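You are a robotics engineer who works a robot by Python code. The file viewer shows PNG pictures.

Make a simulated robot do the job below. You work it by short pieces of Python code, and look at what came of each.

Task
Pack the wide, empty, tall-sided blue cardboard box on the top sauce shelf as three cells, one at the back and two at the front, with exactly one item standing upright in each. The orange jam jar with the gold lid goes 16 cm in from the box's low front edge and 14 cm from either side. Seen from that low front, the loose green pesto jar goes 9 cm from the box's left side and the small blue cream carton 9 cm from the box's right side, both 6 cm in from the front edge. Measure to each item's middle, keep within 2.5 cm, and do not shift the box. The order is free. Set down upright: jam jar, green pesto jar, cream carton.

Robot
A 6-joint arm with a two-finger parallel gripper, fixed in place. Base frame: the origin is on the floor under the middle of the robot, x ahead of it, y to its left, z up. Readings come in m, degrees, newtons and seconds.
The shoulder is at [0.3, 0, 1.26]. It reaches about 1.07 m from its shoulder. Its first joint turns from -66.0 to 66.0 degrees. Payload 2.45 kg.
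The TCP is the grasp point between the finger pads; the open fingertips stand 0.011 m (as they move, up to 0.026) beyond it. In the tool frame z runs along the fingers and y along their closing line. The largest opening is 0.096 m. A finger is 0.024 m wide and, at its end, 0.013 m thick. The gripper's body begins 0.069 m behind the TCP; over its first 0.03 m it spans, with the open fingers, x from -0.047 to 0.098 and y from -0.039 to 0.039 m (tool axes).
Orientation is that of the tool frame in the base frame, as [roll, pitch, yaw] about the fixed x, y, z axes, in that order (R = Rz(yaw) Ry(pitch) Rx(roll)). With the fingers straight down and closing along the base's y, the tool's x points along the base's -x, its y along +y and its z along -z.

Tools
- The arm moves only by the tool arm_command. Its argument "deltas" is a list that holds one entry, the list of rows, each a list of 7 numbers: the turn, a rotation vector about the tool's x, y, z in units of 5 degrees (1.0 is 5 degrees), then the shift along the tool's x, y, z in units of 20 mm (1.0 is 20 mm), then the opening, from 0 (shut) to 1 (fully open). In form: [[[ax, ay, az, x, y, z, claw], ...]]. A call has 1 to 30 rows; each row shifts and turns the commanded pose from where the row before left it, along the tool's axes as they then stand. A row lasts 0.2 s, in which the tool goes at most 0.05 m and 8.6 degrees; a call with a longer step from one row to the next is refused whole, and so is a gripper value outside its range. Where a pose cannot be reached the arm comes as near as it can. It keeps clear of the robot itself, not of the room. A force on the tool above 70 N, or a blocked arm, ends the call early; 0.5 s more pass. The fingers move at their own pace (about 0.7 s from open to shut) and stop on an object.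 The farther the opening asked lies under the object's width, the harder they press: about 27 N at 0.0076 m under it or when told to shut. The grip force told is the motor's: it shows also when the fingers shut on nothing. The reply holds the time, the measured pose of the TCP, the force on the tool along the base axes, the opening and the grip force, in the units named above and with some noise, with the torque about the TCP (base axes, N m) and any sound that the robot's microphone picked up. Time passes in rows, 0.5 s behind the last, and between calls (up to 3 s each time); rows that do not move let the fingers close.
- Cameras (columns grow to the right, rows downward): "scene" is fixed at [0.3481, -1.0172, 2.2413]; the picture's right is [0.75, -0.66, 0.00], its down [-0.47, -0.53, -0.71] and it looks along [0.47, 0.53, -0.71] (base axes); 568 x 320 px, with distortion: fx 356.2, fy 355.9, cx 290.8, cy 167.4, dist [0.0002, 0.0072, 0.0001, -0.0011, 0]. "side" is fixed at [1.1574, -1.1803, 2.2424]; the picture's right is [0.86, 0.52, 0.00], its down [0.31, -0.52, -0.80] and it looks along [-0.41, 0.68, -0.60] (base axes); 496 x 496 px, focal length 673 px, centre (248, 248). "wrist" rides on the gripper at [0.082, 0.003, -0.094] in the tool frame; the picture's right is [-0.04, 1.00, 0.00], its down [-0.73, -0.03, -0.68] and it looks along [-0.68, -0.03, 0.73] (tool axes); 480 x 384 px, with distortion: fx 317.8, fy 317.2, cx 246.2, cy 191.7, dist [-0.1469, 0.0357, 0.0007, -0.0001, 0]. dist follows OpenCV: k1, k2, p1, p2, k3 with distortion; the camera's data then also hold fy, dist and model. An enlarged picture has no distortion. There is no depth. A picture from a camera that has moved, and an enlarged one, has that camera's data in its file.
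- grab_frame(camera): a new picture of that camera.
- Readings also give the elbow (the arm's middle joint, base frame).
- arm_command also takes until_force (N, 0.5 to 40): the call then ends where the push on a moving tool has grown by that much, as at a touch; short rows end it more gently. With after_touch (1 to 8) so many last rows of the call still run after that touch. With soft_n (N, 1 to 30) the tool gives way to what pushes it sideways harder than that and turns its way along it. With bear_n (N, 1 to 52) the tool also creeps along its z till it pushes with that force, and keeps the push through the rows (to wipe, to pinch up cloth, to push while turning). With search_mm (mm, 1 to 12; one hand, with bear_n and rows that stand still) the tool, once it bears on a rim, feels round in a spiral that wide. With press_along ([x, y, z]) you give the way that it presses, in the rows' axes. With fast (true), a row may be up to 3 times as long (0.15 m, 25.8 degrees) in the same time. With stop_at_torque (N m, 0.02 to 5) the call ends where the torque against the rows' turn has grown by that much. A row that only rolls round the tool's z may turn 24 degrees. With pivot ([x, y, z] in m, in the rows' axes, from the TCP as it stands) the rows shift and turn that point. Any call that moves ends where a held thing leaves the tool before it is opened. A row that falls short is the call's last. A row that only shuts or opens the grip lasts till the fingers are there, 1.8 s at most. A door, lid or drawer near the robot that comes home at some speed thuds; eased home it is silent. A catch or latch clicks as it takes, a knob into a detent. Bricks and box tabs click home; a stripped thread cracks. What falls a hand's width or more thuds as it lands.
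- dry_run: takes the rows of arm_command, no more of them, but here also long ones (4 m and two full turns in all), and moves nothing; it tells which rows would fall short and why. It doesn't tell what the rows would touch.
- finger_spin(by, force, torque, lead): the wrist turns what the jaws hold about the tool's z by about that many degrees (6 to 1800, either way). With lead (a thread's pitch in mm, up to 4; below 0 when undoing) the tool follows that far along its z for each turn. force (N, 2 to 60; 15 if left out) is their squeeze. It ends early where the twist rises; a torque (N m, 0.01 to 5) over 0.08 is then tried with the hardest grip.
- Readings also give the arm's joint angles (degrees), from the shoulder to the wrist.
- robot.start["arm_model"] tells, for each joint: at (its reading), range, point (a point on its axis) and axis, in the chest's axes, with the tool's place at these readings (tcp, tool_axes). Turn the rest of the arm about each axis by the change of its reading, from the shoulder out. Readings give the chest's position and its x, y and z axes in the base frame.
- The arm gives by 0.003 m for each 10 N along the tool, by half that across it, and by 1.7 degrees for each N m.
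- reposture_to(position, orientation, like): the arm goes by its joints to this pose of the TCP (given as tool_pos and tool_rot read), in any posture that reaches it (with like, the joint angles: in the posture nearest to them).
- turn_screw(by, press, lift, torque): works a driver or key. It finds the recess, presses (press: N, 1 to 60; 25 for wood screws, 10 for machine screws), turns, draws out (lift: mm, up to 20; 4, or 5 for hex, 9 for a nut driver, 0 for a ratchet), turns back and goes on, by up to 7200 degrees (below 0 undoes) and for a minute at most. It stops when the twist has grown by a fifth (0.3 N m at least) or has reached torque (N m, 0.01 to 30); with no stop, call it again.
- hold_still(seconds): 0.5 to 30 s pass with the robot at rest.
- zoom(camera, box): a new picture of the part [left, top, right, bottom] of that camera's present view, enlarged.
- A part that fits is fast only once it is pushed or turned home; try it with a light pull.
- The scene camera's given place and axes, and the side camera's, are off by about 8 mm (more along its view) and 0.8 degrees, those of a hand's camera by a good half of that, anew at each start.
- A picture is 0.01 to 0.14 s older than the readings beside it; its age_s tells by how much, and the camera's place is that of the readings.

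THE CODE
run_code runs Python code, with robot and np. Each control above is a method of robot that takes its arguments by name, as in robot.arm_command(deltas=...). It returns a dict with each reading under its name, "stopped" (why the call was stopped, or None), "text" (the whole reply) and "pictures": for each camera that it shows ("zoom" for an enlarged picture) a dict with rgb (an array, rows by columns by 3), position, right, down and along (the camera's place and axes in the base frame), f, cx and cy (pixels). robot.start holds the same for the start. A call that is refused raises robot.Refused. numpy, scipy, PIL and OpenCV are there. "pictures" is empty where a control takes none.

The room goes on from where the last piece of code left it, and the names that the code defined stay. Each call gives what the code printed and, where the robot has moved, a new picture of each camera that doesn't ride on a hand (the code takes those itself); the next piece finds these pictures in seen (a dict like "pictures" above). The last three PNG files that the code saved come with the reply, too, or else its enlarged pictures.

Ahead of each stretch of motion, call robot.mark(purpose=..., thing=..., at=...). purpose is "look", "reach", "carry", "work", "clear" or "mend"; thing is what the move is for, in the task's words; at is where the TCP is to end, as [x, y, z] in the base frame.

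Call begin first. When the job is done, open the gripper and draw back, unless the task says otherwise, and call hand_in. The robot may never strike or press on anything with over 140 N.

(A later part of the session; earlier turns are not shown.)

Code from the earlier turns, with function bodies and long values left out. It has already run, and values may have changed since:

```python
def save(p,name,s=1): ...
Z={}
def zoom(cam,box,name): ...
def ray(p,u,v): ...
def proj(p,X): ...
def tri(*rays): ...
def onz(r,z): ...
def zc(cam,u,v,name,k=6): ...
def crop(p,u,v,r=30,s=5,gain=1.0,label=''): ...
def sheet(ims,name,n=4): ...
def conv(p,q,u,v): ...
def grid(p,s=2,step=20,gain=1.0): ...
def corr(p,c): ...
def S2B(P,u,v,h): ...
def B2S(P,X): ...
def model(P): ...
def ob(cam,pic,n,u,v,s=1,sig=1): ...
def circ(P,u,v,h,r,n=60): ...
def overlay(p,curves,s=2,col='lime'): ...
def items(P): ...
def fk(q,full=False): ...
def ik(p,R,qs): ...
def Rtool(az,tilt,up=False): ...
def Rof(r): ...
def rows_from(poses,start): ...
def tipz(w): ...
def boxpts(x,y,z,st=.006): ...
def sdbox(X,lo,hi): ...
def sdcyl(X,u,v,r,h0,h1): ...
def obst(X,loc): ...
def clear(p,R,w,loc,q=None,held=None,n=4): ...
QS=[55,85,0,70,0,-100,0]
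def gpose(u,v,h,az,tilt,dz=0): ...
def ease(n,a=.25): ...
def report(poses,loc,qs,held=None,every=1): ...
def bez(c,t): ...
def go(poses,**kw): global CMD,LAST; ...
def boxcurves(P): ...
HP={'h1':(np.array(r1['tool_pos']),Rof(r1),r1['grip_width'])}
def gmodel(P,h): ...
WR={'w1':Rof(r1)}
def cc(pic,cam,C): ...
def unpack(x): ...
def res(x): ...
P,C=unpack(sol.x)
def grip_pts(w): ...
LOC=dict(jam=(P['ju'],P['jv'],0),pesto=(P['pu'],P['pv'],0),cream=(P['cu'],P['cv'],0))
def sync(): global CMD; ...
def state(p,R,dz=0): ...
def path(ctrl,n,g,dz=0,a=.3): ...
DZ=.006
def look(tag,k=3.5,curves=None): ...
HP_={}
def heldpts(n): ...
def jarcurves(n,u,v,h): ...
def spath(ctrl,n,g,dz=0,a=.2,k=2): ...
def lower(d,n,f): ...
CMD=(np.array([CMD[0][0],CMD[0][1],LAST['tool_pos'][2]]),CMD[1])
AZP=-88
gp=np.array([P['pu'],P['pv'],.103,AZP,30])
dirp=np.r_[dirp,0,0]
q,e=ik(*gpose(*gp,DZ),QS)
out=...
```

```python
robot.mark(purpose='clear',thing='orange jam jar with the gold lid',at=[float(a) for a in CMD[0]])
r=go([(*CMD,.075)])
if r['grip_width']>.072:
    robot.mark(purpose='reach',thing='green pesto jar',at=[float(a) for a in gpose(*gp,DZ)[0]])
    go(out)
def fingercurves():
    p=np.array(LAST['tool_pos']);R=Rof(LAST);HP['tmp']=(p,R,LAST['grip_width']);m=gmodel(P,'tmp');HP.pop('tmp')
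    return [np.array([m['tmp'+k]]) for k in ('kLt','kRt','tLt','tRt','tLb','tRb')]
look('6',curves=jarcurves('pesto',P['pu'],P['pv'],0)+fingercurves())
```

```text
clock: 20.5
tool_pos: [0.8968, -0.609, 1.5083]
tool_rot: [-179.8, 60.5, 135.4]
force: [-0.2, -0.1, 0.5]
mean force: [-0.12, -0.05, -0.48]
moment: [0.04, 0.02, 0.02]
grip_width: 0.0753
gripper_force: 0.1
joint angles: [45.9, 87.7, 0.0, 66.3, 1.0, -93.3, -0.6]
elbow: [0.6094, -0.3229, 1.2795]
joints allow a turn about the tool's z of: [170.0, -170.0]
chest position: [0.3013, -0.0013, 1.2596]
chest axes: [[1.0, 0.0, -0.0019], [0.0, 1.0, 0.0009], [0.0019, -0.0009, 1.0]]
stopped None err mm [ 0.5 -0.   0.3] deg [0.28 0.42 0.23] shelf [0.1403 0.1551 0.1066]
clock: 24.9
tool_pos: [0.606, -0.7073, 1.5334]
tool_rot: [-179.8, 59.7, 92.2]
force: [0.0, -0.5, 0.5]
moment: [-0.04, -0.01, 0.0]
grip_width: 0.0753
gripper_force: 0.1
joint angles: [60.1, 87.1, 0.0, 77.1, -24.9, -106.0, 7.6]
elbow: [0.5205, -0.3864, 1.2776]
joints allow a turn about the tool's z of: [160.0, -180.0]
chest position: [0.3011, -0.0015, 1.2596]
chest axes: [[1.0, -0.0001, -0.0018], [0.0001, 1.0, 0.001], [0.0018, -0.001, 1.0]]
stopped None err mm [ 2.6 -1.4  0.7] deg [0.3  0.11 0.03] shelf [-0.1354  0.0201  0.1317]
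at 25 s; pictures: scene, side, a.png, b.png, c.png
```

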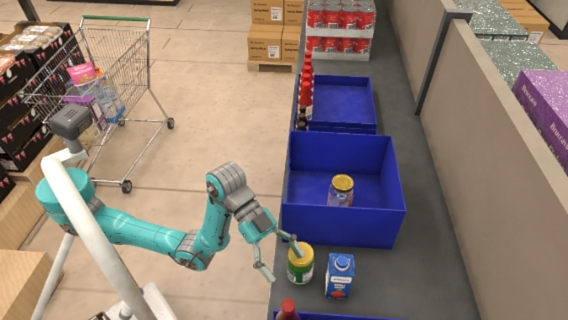

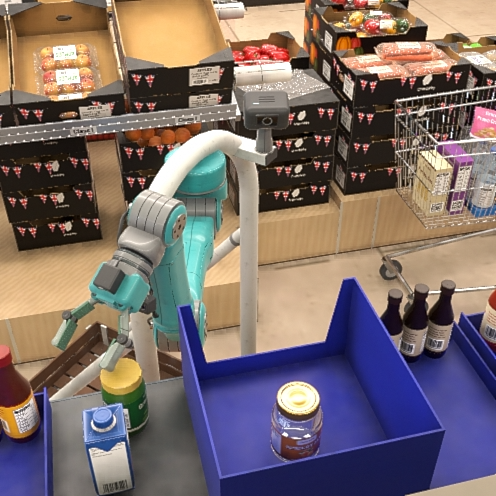

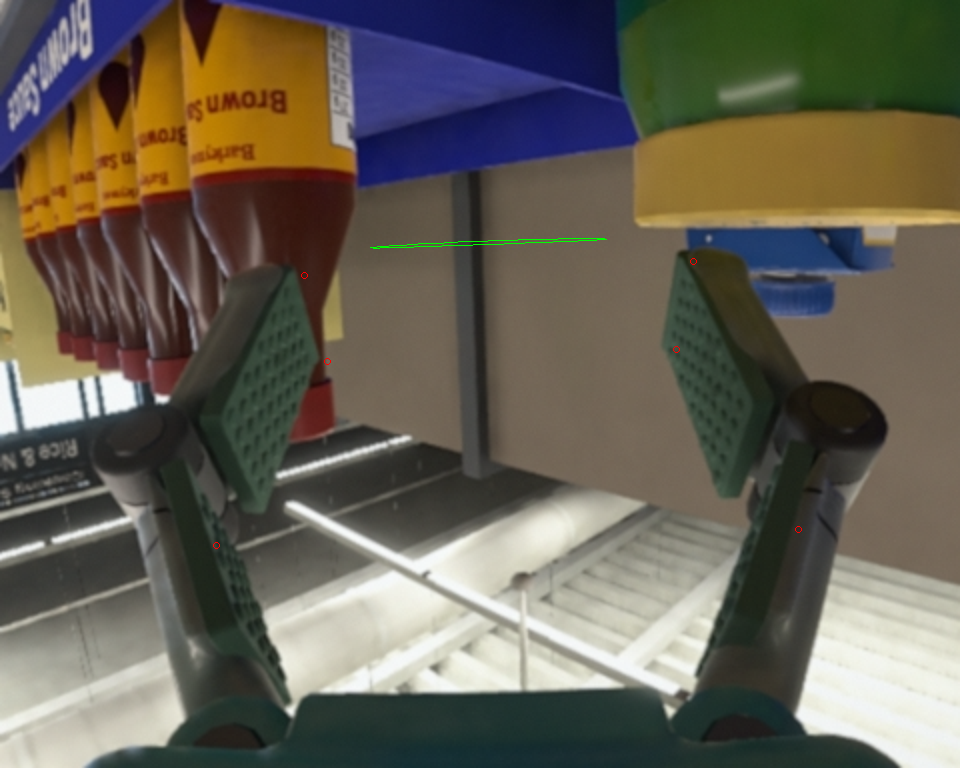

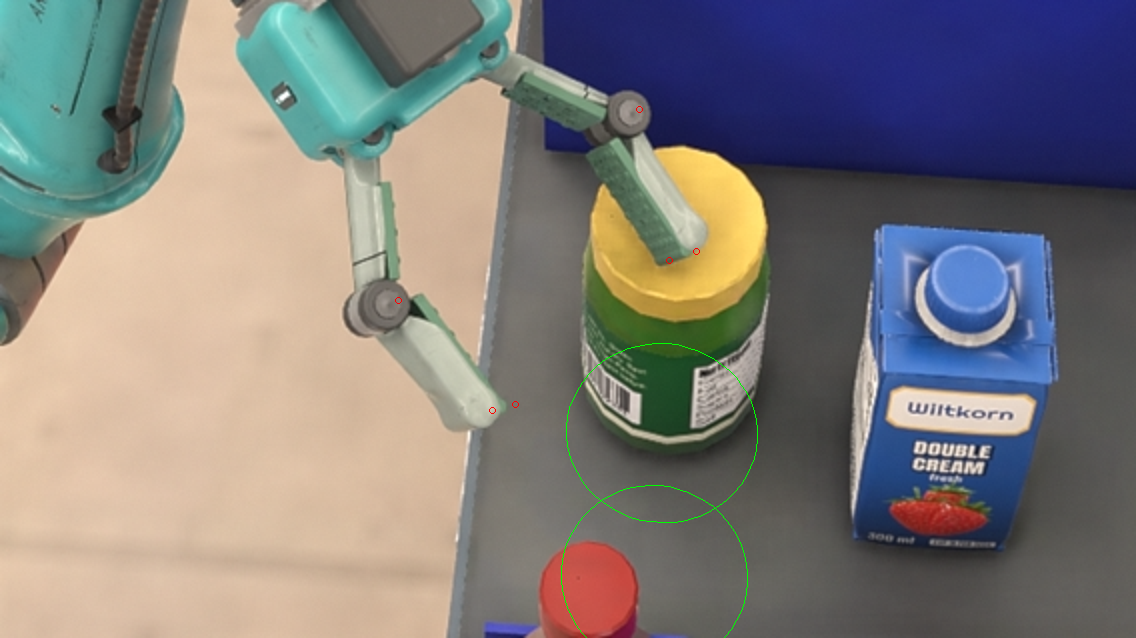

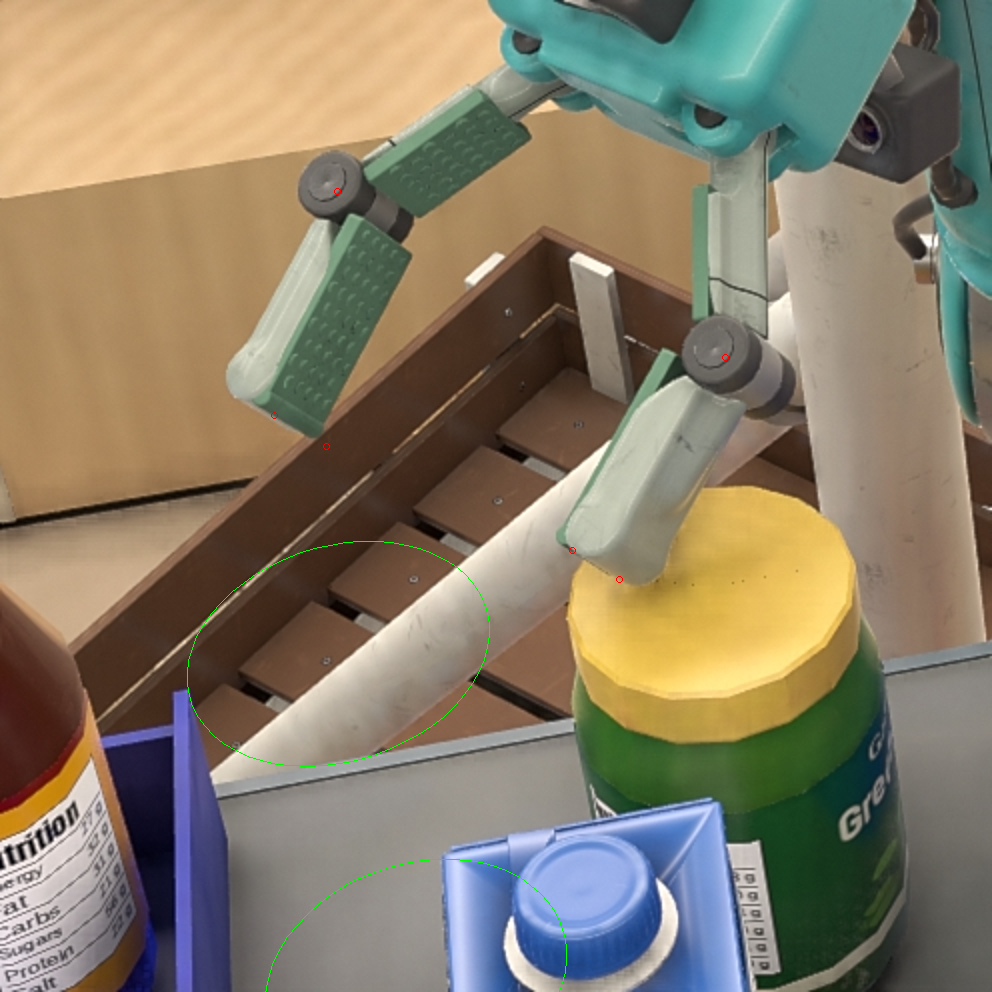

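```python
def yellow_center(p,guess,rad):
    pass
def T(tag,a,b,s=2):
    X,e=tri(ray(cc('scene'+tag,'scene',C),a[0]/s-.5,a[1]/s-.5),ray(cc('side'+tag,'side',C),b[0]/s-.5,b[1]/s-.5)); return X,e[0]
X,e=T('6',(679,223),(714,592)); print('pesto',B2S(P,X),e)
HP['tmp']=HP_['6']; m=gmodel(P,'tmp'); HP.pop('tmp')
for n,a,b in (('kLt',(630,110),(714,346)),('kRt',(386,301),(328,181))):
    Y,e=T('6',a,b); print(n,B2S(P,Y),B2S(P,Y)-B2S(P,m['tmp'+n]),e)
Y,e=T('6',(969,281),(583,883)); print('cap',B2S(P,Y),e)
pu,pv,_=B2S(P,X)
cv=jarcurves('pesto',pu,pv,0)+jarcurves('jam',.14,.16,.003)+boxcurves(P)
Z['s7']=robot.zoom(camera='scene',box=[200,125,500,320])['pictures']['zoom']; overlay(cc('s7','scene',C),cv,2.5).save('b.png')
Z['d7']=robot.zoom(camera='side',box=[40,250,460,496])['pictures']['zoom']; overlay(cc('d7','side',C),cv,2.5).crop((0,450,1240,1240)).save('c.png')
Z['w7']=robot.grab_frame(camera='wrist')['pictures']['wrist'];WR['w7']=WR['w6']; overlay(cc('w7','wrist',C),cv[:1]+boxcurves(P)[2:3],2).save('a.png')
```

```text
pesto [-0.0939  0.0543  0.1079] 8.95907884944194e-05
kLt [-0.086   0.0367  0.1604] [-0.0017 -0.003   0.0012] 0.0003884013762166976
kRt [-0.1601 -0.0327  0.1602] [-0.0013 -0.0035  0.0009] 0.0004940161605075838
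cap [-0.1242  0.1471  0.1354] 0.0003638165292442899
at 25 s; pictures: b.png, c.png, a.png
```

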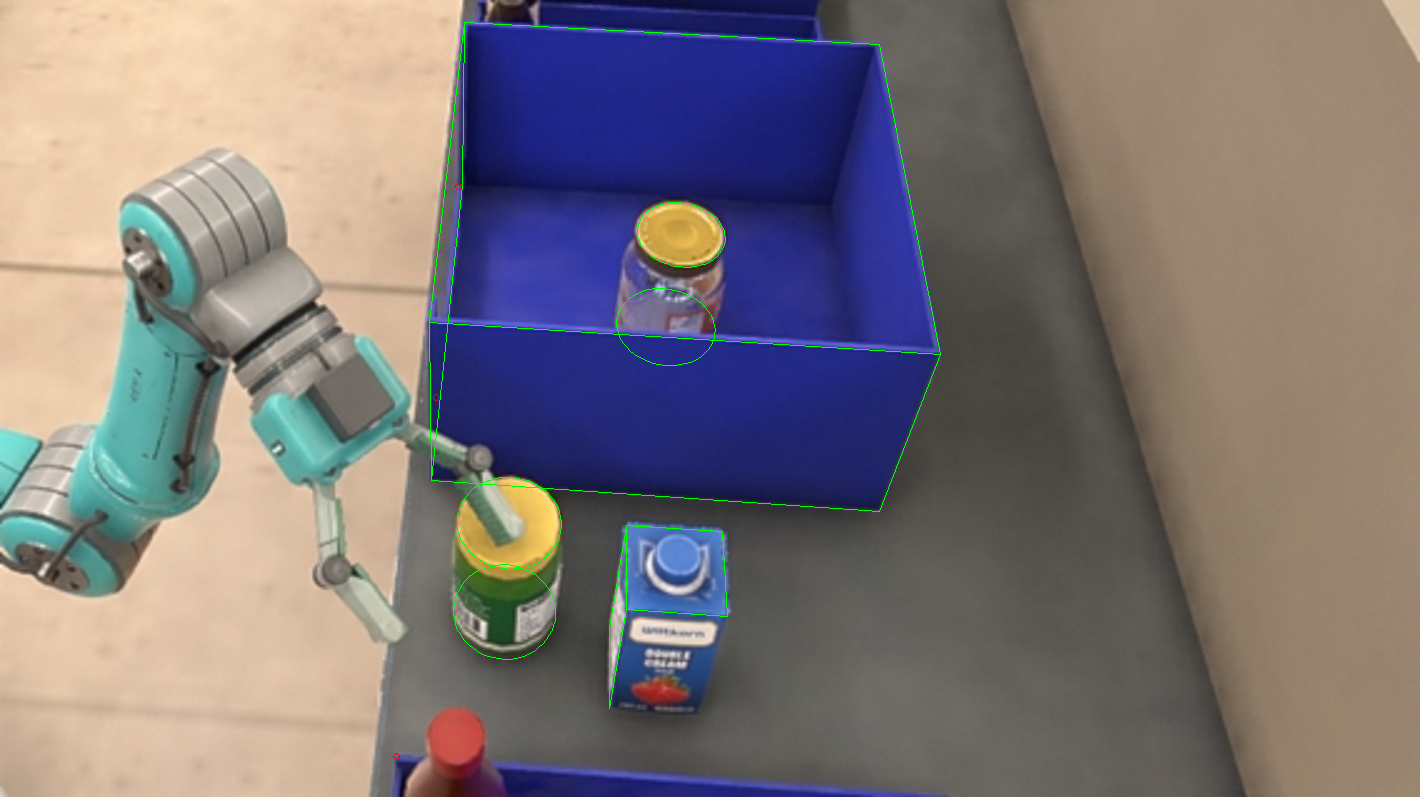

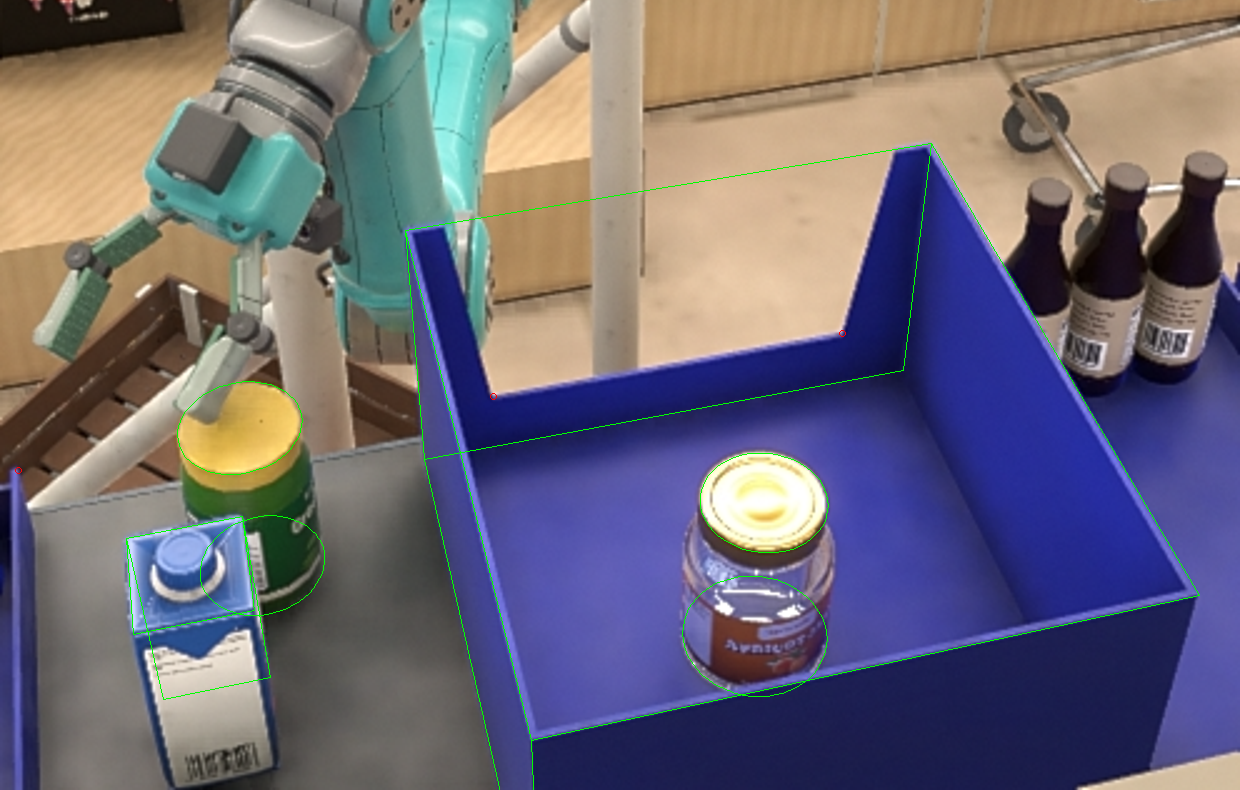

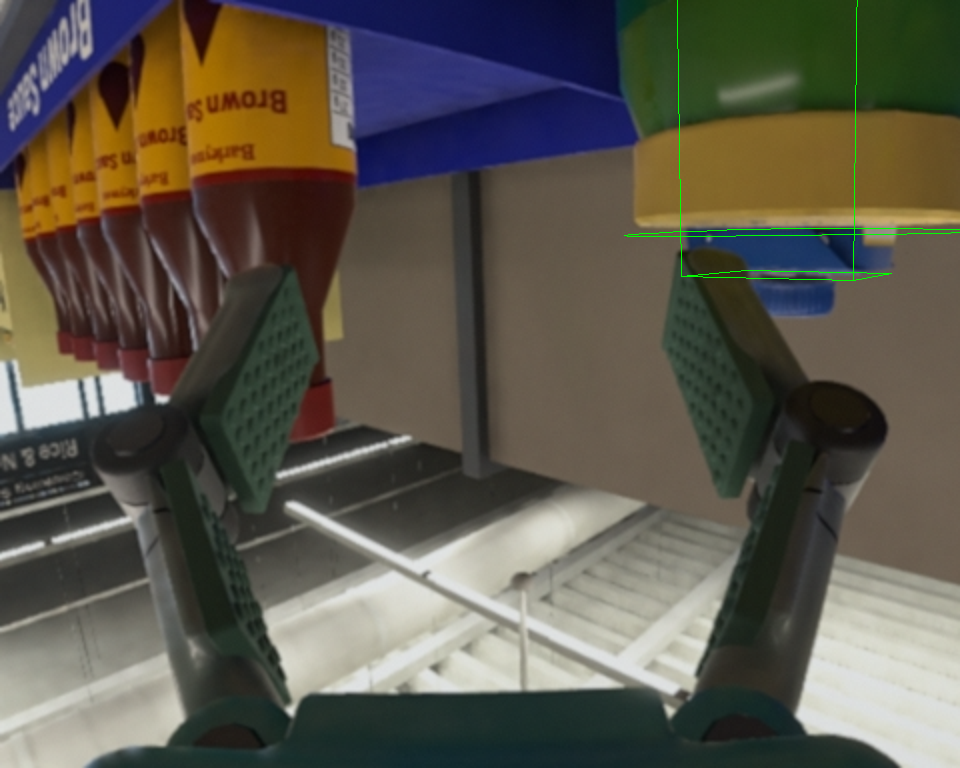

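```python
LOC['pesto']=(pu,pv,0)
gp=np.array([pu,pv,.1015,-63,30]); dirp=np.r_[B2S(P,S2B(P,0,0,0)+Rtool(-63,30)[:,2]),0,0]
poses=spath([[-.115,.022,.139,-76,30],gp-dirp*.025+[0,0,.022,0,0],gp],11,.082,DZ,a=.3)
print(robot.dry_run(deltas=[rows_from(poses,CMD)])['text']); report(poses,LOC,QS)
```

```text
every row is in reach
0 [-0.135  0.017  0.132] [  60.   87.   78.  -24. -106.    7.]  1 0.6 [(7, 'fL-pesto'), (50, 'body-box'), (54, 'fL-cream')]
1 [-0.131  0.017  0.133] [  60.   87.   78.  -22. -106.    7.]  4 2.0 [(8, 'fL-pesto'), (50, 'body-box'), (56, 'fL-cream')]
2 [-0.123  0.018  0.136] [  61.   87.   79.  -19. -107.    5.]  8 3.9 [(11, 'fL-pesto'), (50, 'body-box'), (52, 'fL-box')]
3 [-0.114  0.019  0.139] [  61.   87.   80.  -14. -108.    4.]  10 4.6 [(14, 'fL-pesto'), (42, 'fL-box'), (48, 'body-box')]
4 [-0.105  0.021  0.141] [  62.   87.   81.  -10. -108.    2.]  10 4.6 [(16, 'fL-pesto'), (33, 'fL-box'), (42, 'fR-pesto')]
5 [-0.096  0.025  0.14 ] [  62.   87.   81.   -5. -108.    1.]  10 4.5 [(15, 'fL-pesto'), (25, 'fL-box'), (32, 'fR-pesto')]
6 [-0.091  0.032  0.132] [  63.   86.   81.   -2. -107.    0.]  12 3.1 [(12, 'fL-pesto'), (20, 'fR-pesto'), (21, 'fL-box')]
7 [-0.09   0.039  0.121] [  63.   85.   81.   -1. -106.    0.]  13 1.3 [(11, 'fL-pesto'), (13, 'fR-pesto'), (20, 'fL-box')]
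8 [-0.091  0.045  0.111] [  63.   84.   81.   -0. -105.    0.]  12 0.4 [(11, 'fL-pesto'), (11, 'fR-pesto'), (21, 'fL-box')]
9 [-0.092  0.048  0.106] [  63.   83.   81.   -0. -105.    0.]  6 0.1 [(9, 'fL-pesto'), (9, 'fR-pesto'), (22, 'fL-box')]
10 [-0.092  0.049  0.104] [  63.   83.   81.   -0. -105.    0.]  2 0.0 [(9, 'fL-pesto'), (9, 'fR-pesto'), (22, 'fL-box')]
at 25 s; pictures: scene, side
```

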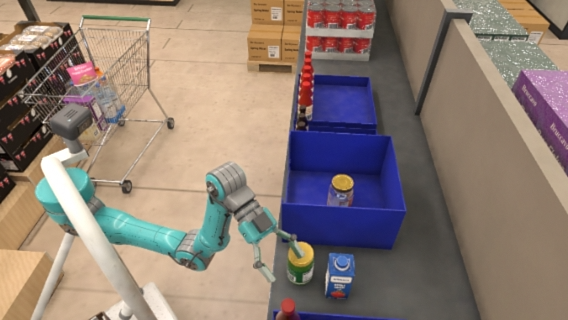

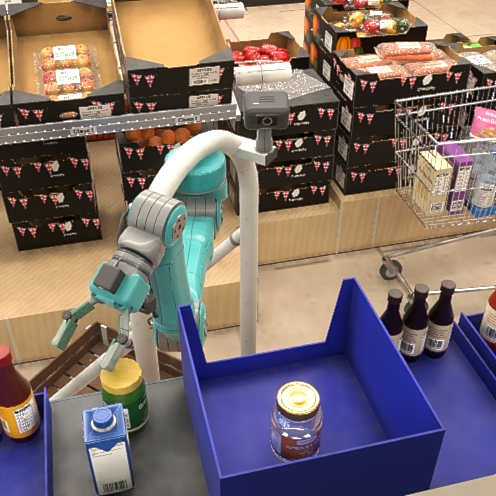

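```python
robot.mark(purpose='reach',thing='green pesto jar',at=[float(a) for a in poses[-1][0]])
go(poses); look('8',curves=jarcurves('pesto',pu,pv,0)+fingercurves())
```

```text
clock: 27.3
tool_pos: [0.6588, -0.6989, 1.5079]
tool_rot: [-179.9, 59.8, 117.3]
force: [-0.1, -0.2, -0.3]
moment: [0.02, 0.0, -0.03]
grip_width: 0.0824
gripper_force: 0.1
joint angles: [62.9, 83.6, 0.0, 81.1, 0.0, -104.7, -0.1]
elbow: [0.5018, -0.4005, 1.252]
joints allow a turn about the tool's z of: [170.0, -170.0]
chest position: [0.3011, -0.0015, 1.2596]
chest axes: [[1.0, 0.0, -0.0018], [0.0, 1.0, 0.0011], [0.0018, -0.0011, 1.0]]
stopped None err mm [ 1.7 -1.2  1.7] deg [0.16 0.14 0.21] shelf [-0.092   0.0513  0.1062]
at 27 s; pictures: scene, side, a.png, b.png, c.png
```

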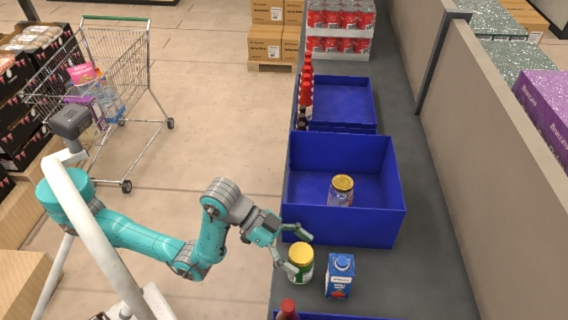

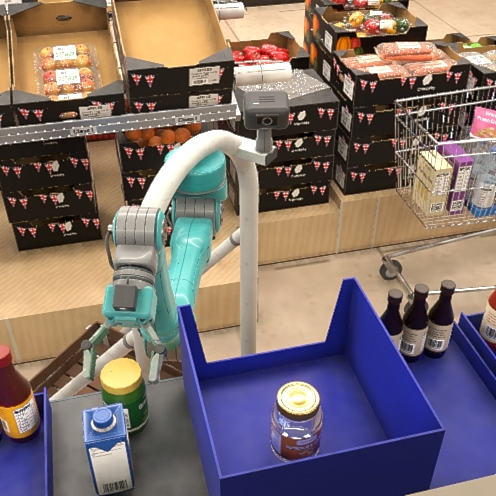

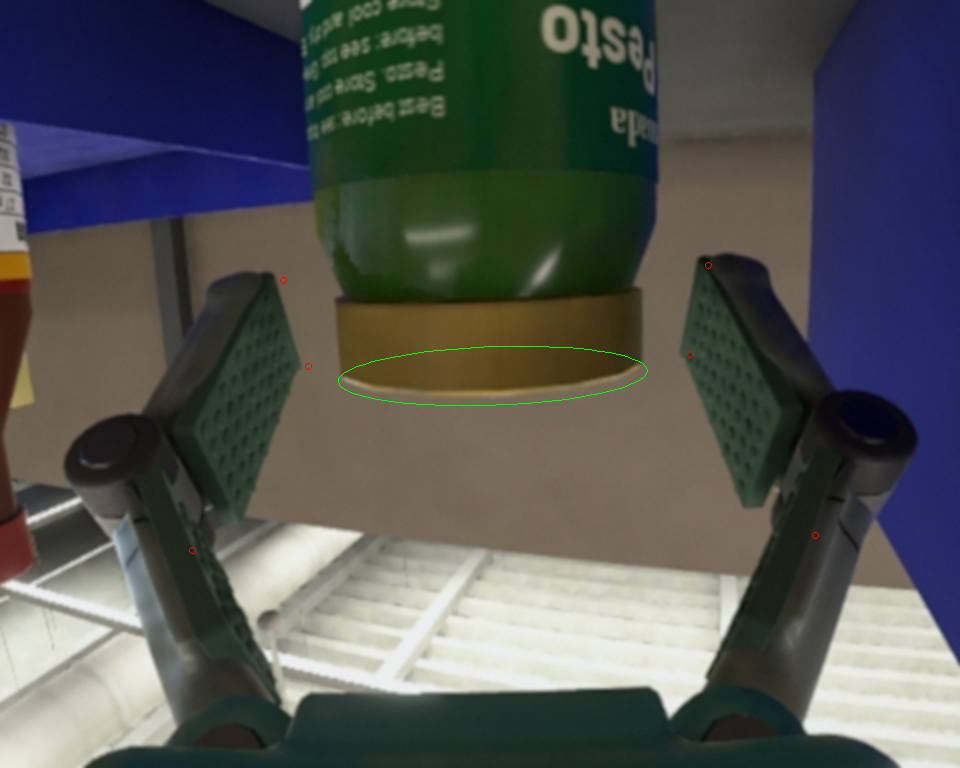

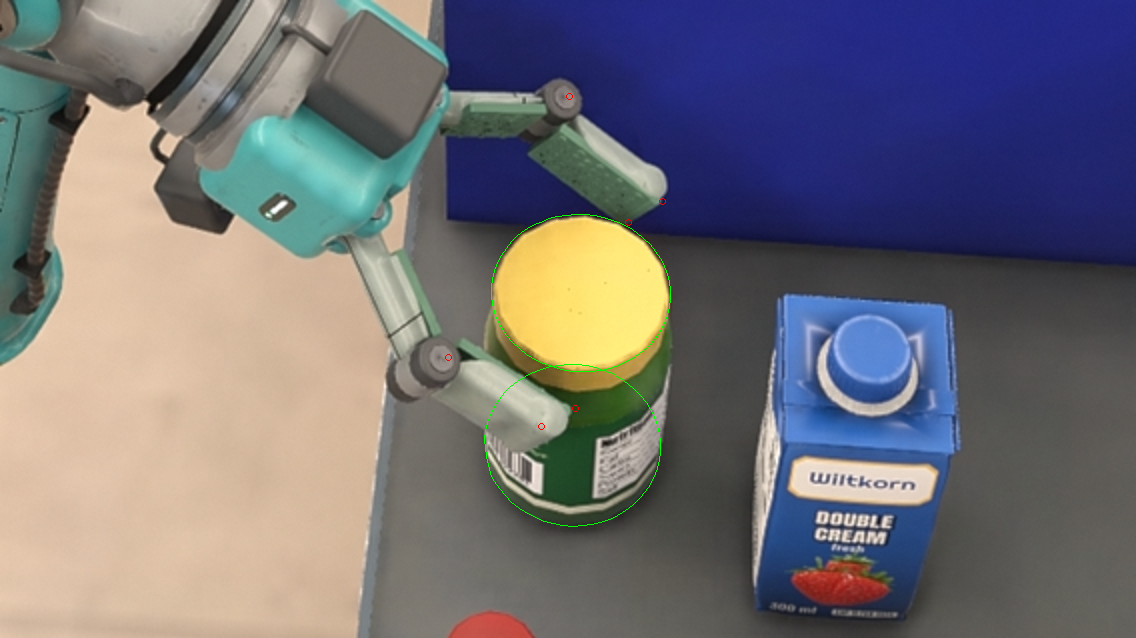

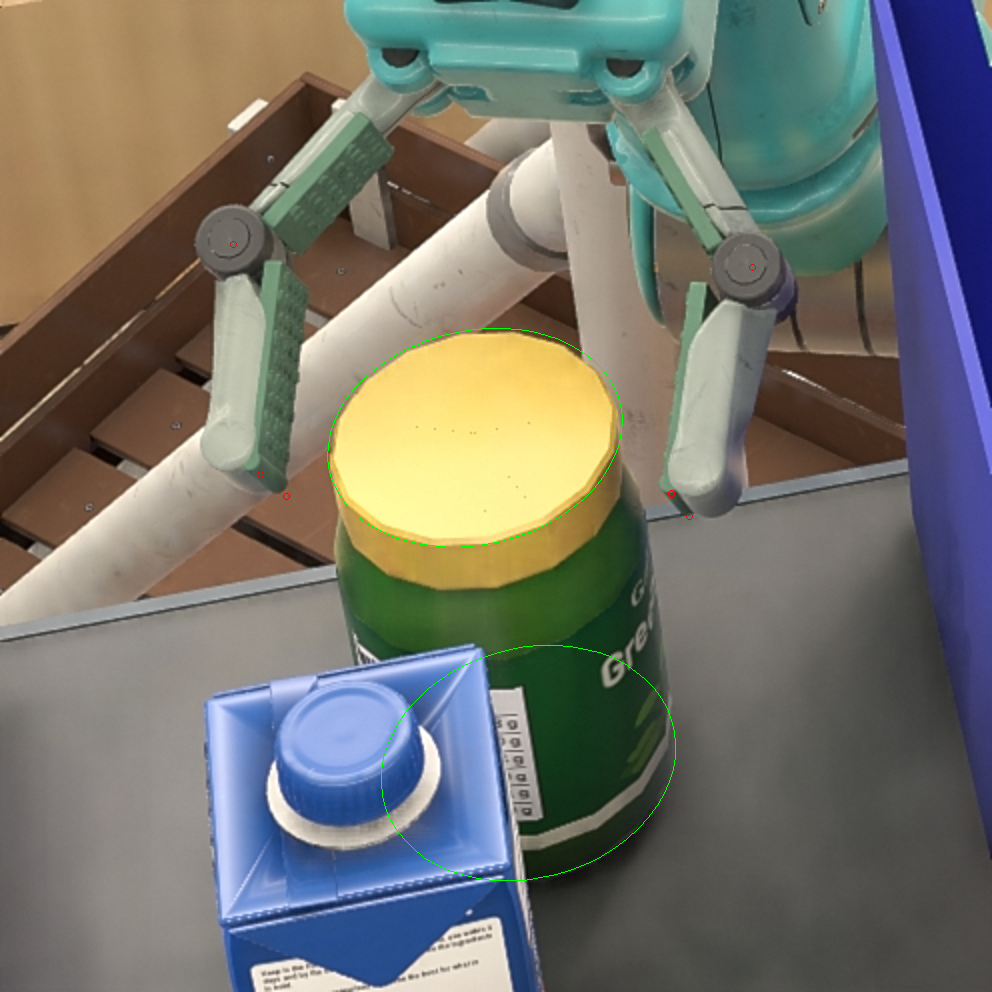

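```python
r=go([(*CMD,0.0)])
if .055<r['grip_width']<.067:
    HELD=heldpts('pesto'); GW=r['grip_width']; LOC.pop('pesto')
    robot.mark(purpose='carry',thing='green pesto jar',at=[float(a) for a in gpose(.19,.06,.1045,-45,30,DZ)[0]])
    go(path([state(*CMD,DZ)+[0,0,.035,0,0]],4,0.,DZ))
    look('9',curves=jarcurves('pesto',pu,pv,.035))
    poses=spath([[pu,pv,.24,-63,30],[pu+.012,pv+.002,.315,-61,30],[.09,.065,.325,-50,30],[.19,.06,.24,-43,30],[.19,.06,.113,-43,30]],27,0.,DZ)
    print(robot.dry_run(deltas=[rows_from(poses,CMD)])['text']); report(poses,LOC,QS,HELD)
else: look('9')
```

```text
clock: 28.5
tool_pos: [0.6586, -0.6989, 1.5077]
tool_rot: [-179.6, 59.7, 117.4]
force: [0.1, 1.0, 1.9]
mean force: [0.29, 0.45, 1.1]
moment: [0.01, 0.01, -0.01]
grip_width: 0.0625
gripper_force: 26.8
joint angles: [62.9, 83.7, 0.0, 80.9, 0.0, -104.8, -0.1]
elbow: [0.5079, -0.3983, 1.2536]
joints allow a turn about the tool's z of: [170.0, -170.0]
chest position: [0.3011, -0.0014, 1.2596]
chest axes: [[1.0, 0.0, -0.0017], [0.0, 1.0, 0.0009], [0.0017, -0.0009, 1.0]]
stopped None err mm [ 1.5 -1.2  1.5] deg [0.17 0.32 0.05] shelf [-0.0921  0.0512  0.106 ]
clock: 29.6
tool_pos: [0.6577, -0.699, 1.5431]
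tool_rot: [-179.9, 59.8, 117.2]
force: [0.0, 0.3, -4.0]
moment: [0.04, 0.05, 0.02]
grip_width: 0.0625
gripper_force: 26.9
joint angles: [63.0, 88.1, 0.0, 76.6, 0.1, -104.7, 0.0]
elbow: [0.5045, -0.3972, 1.2894]
joints allow a turn about the tool's z of: [170.0, -170.0]
chest position: [0.3012, -0.0016, 1.2596]
chest axes: [[1.0, 0.0, -0.0018], [0.0, 1.0, 0.0011], [0.0018, -0.0011, 1.0]]
stopped None err mm [ 0.6 -1.3  1.9] deg [0.16 0.14 0.11] shelf [-0.0929  0.0506  0.1414]
every row is in reach
0 [-0.092  0.049  0.143] [  63.   88.   76.   -0. -105.    0.]  3 0.0 [(33, 'fL-box'), (33, 'held-cream'), (34, 'body-box')]
1 [-0.092  0.049  0.148] [  63.   89.   76.   -0. -104.    0.]  5 0.0 [(33, 'fL-box'), (33, 'held-cream'), (34, 'body-box')]
2 [-0.092  0.049  0.16 ] [  63.   90.   74.   -0. -104.    0.]  12 0.0 [(33, 'fL-box'), (33, 'held-cream'), (34, 'body-box')]
3 [-0.092  0.049  0.179] [  63.   93.   71.   -0. -104.   -0.]  19 0.0 [(33, 'held-cream'), (35, 'fL-box'), (38, 'body-box')]
4 [-0.092  0.049  0.203] [  63.   96.   67.    0. -103.   -0.]  25 0.1 [(33, 'held-cream'), (48, 'fL-box'), (54, 'body-box')]
5 [-0.091  0.05   0.23 ] [  63.  100.   62.    0. -102.   -0.]  27 0.2 [(33, 'held-cream'), (60, 'held-box'), (65, 'fL-box')]
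6 [-0.089  0.05   0.256] [  63.  104.   56.    0. -101.   -0.]  27 0.3 [(45, 'held-cream'), (59, 'held-box'), (83, 'fL-box')]
7 [-0.086  0.05   0.283] [ 63. 109.  50.   1. -99.  -0.]  27 0.5 [(56, 'held-box'), (66, 'held-cream'), (101, 'cam-box')]
8 [-0.071  0.051  0.304] [ 62. 113.  44.   1. -97.  -0.]  26 1.3 [(50, 'held-box'), (86, 'held-cream'), (113, 'cam-box')]
9 [-0.048  0.053  0.315] [ 60. 114.  42.   1. -97.  -0.]  26 1.7 [(44, 'held-box'), (101, 'held-cream'), (118, 'cam-box')]
10 [-0.022  0.054  0.32 ] [ 58. 115.  42.   1. -97.  -0.]  26 1.7 [(46, 'held-box'), (114, 'held-cream'), (122, 'cam-box')]
11 [0.004 0.055 0.323] [ 56. 115.  43.   0. -98.  -0.]  26 1.7 [(49, 'held-box'), (125, 'cam-box'), (129, 'held-cream')]
12 [0.03  0.057 0.323] [ 54. 115.  44.   0. -98.  -0.]  26 1.7 [(49, 'held-box'), (128, 'cam-box'), (134, 'fR-box')]
13 [0.056 0.058 0.321] [ 52. 114.  45.  -0. -99.   0.]  26 1.7 [(52, 'held-box'), (129, 'held-jam'), (132, 'cam-box')]
14 [0.082 0.058 0.316] [  50.  113.   47.   -0. -100.    0.]  26 1.7 [(63, 'held-box'), (117, 'held-jam'), (131, 'fR-box')]
15 [0.106 0.058 0.307] [  48.  111.   51.   -1. -102.    0.]  26 1.7 [(78, 'held-box'), (104, 'held-jam'), (131, 'fR-box')]
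16 [0.129 0.058 0.294] [  46.  109.   55.   -1. -103.    0.]  26 1.6 [(90, 'held-jam'), (94, 'held-box'), (119, 'held-left')]
17 [0.149 0.057 0.277] [  45.  106.   59.   -1. -105.    0.]  26 1.4 [(75, 'held-jam'), (93, 'held-box'), (98, 'fL-left')]
18 [0.164 0.056 0.255] [  44.  102.   64.   -1. -106.    0.]  26 1.1 [(59, 'held-jam'), (75, 'fL-left'), (75, 'held-box')]
19 [0.174 0.056 0.231] [  43.   99.   69.   -1. -107.    0.]  26 0.7 [(48, 'held-jam'), (59, 'fL-left'), (63, 'held-box')]
20 [0.182 0.055 0.205] [  42.   95.   73.   -1. -108.    0.]  27 0.5 [(46, 'held-jam'), (47, 'fL-left'), (50, 'fL-box')]
21 [0.186 0.055 0.179] [  42.   92.   77.   -1. -109.    0.]  26 0.3 [(31, 'fL-box'), (42, 'fL-left'), (42, 'held-jam')]
22 [0.188 0.055 0.155] [  42.   88.   81.   -1. -109.    0.]  25 0.2 [(26, 'fL-box'), (27, 'held-box'), (37, 'body-box')]
23 [0.189 0.055 0.136] [  42.   86.   83.   -1. -109.    0.]  19 0.1 [(20, 'fL-box'), (25, 'held-box'), (31, 'held-shelf')]
24 [0.19  0.055 0.124] [  42.   84.   85.   -1. -109.    0.]  12 0.0 [(19, 'fL-box'), (20, 'held-shelf'), (25, 'held-box')]
25 [0.19  0.055 0.119] [  42.   84.   86.   -1. -109.    0.]  5 0.0 [(15, 'held-shelf'), (19, 'fL-box'), (25, 'held-box')]
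26 [0.19  0.055 0.116] [  42.   83.   86.   -1. -109.    0.]  3 0.0 [(12, 'held-shelf'), (19, 'fL-box'), (25, 'held-box')]
at 30 s; pictures: scene, side, a.png, b.png, c.png
```

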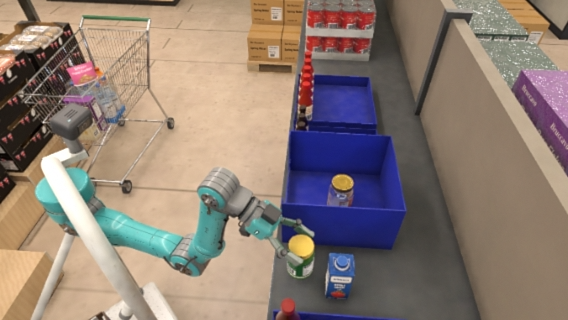

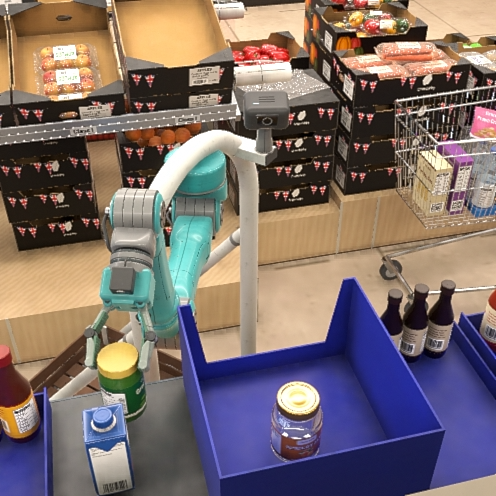

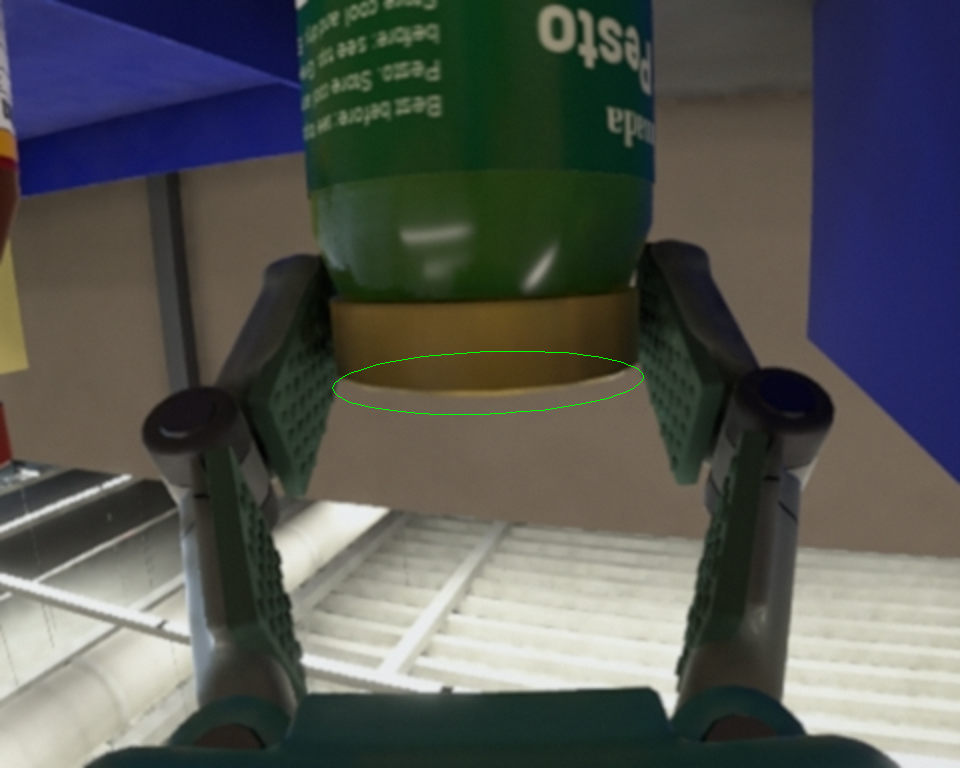

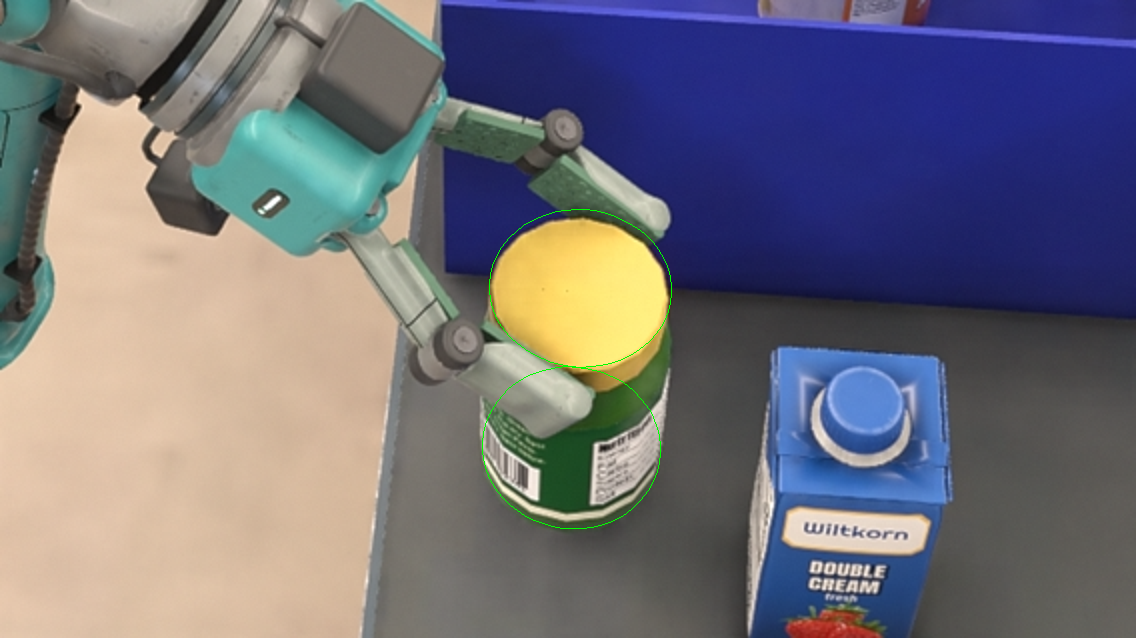

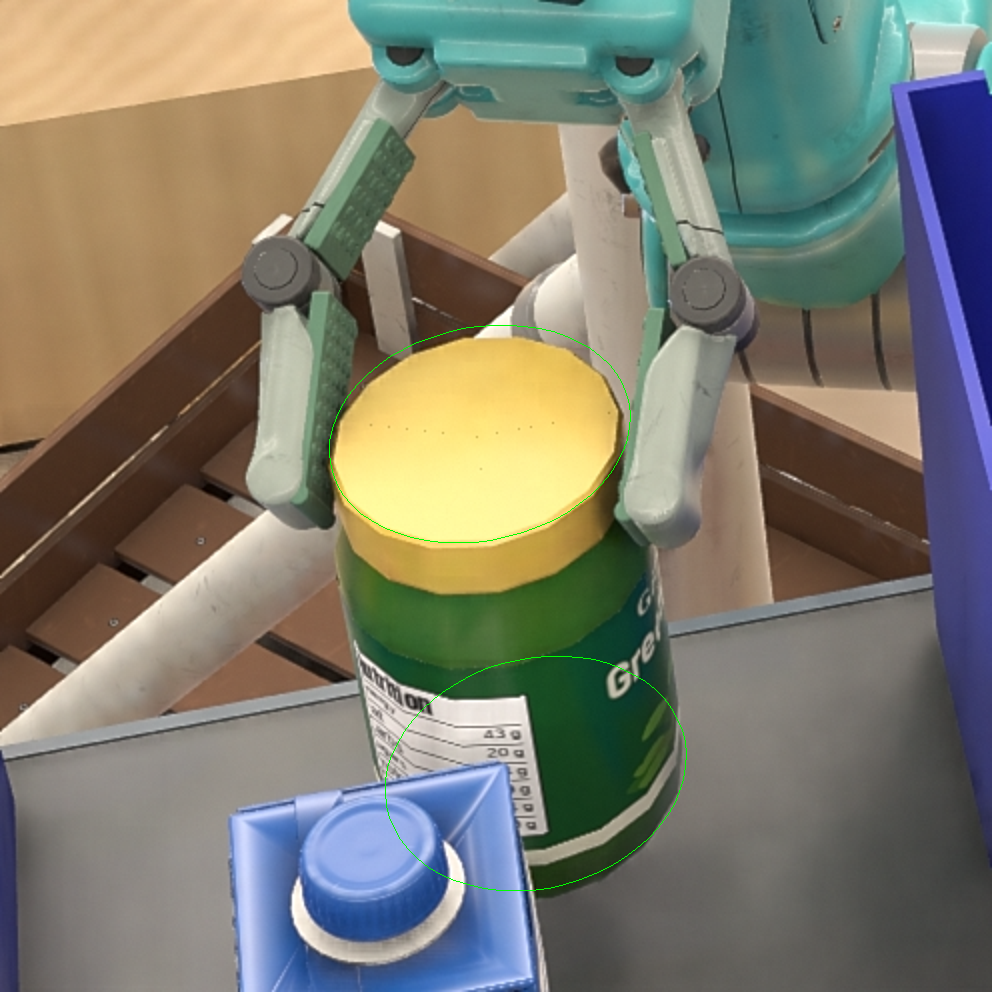

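```python
go(poses); look('10',k=2.5,curves=jarcurves('pesto',.19,.06,.0105)+jarcurves('jam',.14,.16,.003))
```

```text
clock: 35.3
tool_pos: [0.8622, -0.5041, 1.5174]
tool_rot: [179.7, 59.9, 136.6]
force: [-0.9, 0.4, -3.6]
moment: [0.02, 0.02, 0.02]
grip_width: 0.0625
gripper_force: 26.8
joint angles: [41.5, 83.6, 0.0, 85.9, -1.4, -109.4, 0.5]
elbow: [0.6341, -0.2933, 1.2495]
joints allow a turn about the tool's z of: [170.0, -170.0]
chest position: [0.3015, -0.0012, 1.2595]
chest axes: [[1.0, 0.0, -0.002], [0.0, 1.0, 0.0008], [0.002, -0.0008, 1.0]]
stopped None err mm [ 0.9 -1.2 -0.3] deg [ 0.18 -0.03 -0.14] shelf [0.1896 0.0563 0.1157]
at 35 s; pictures: scene, side, a.png, b.png, c.png
```

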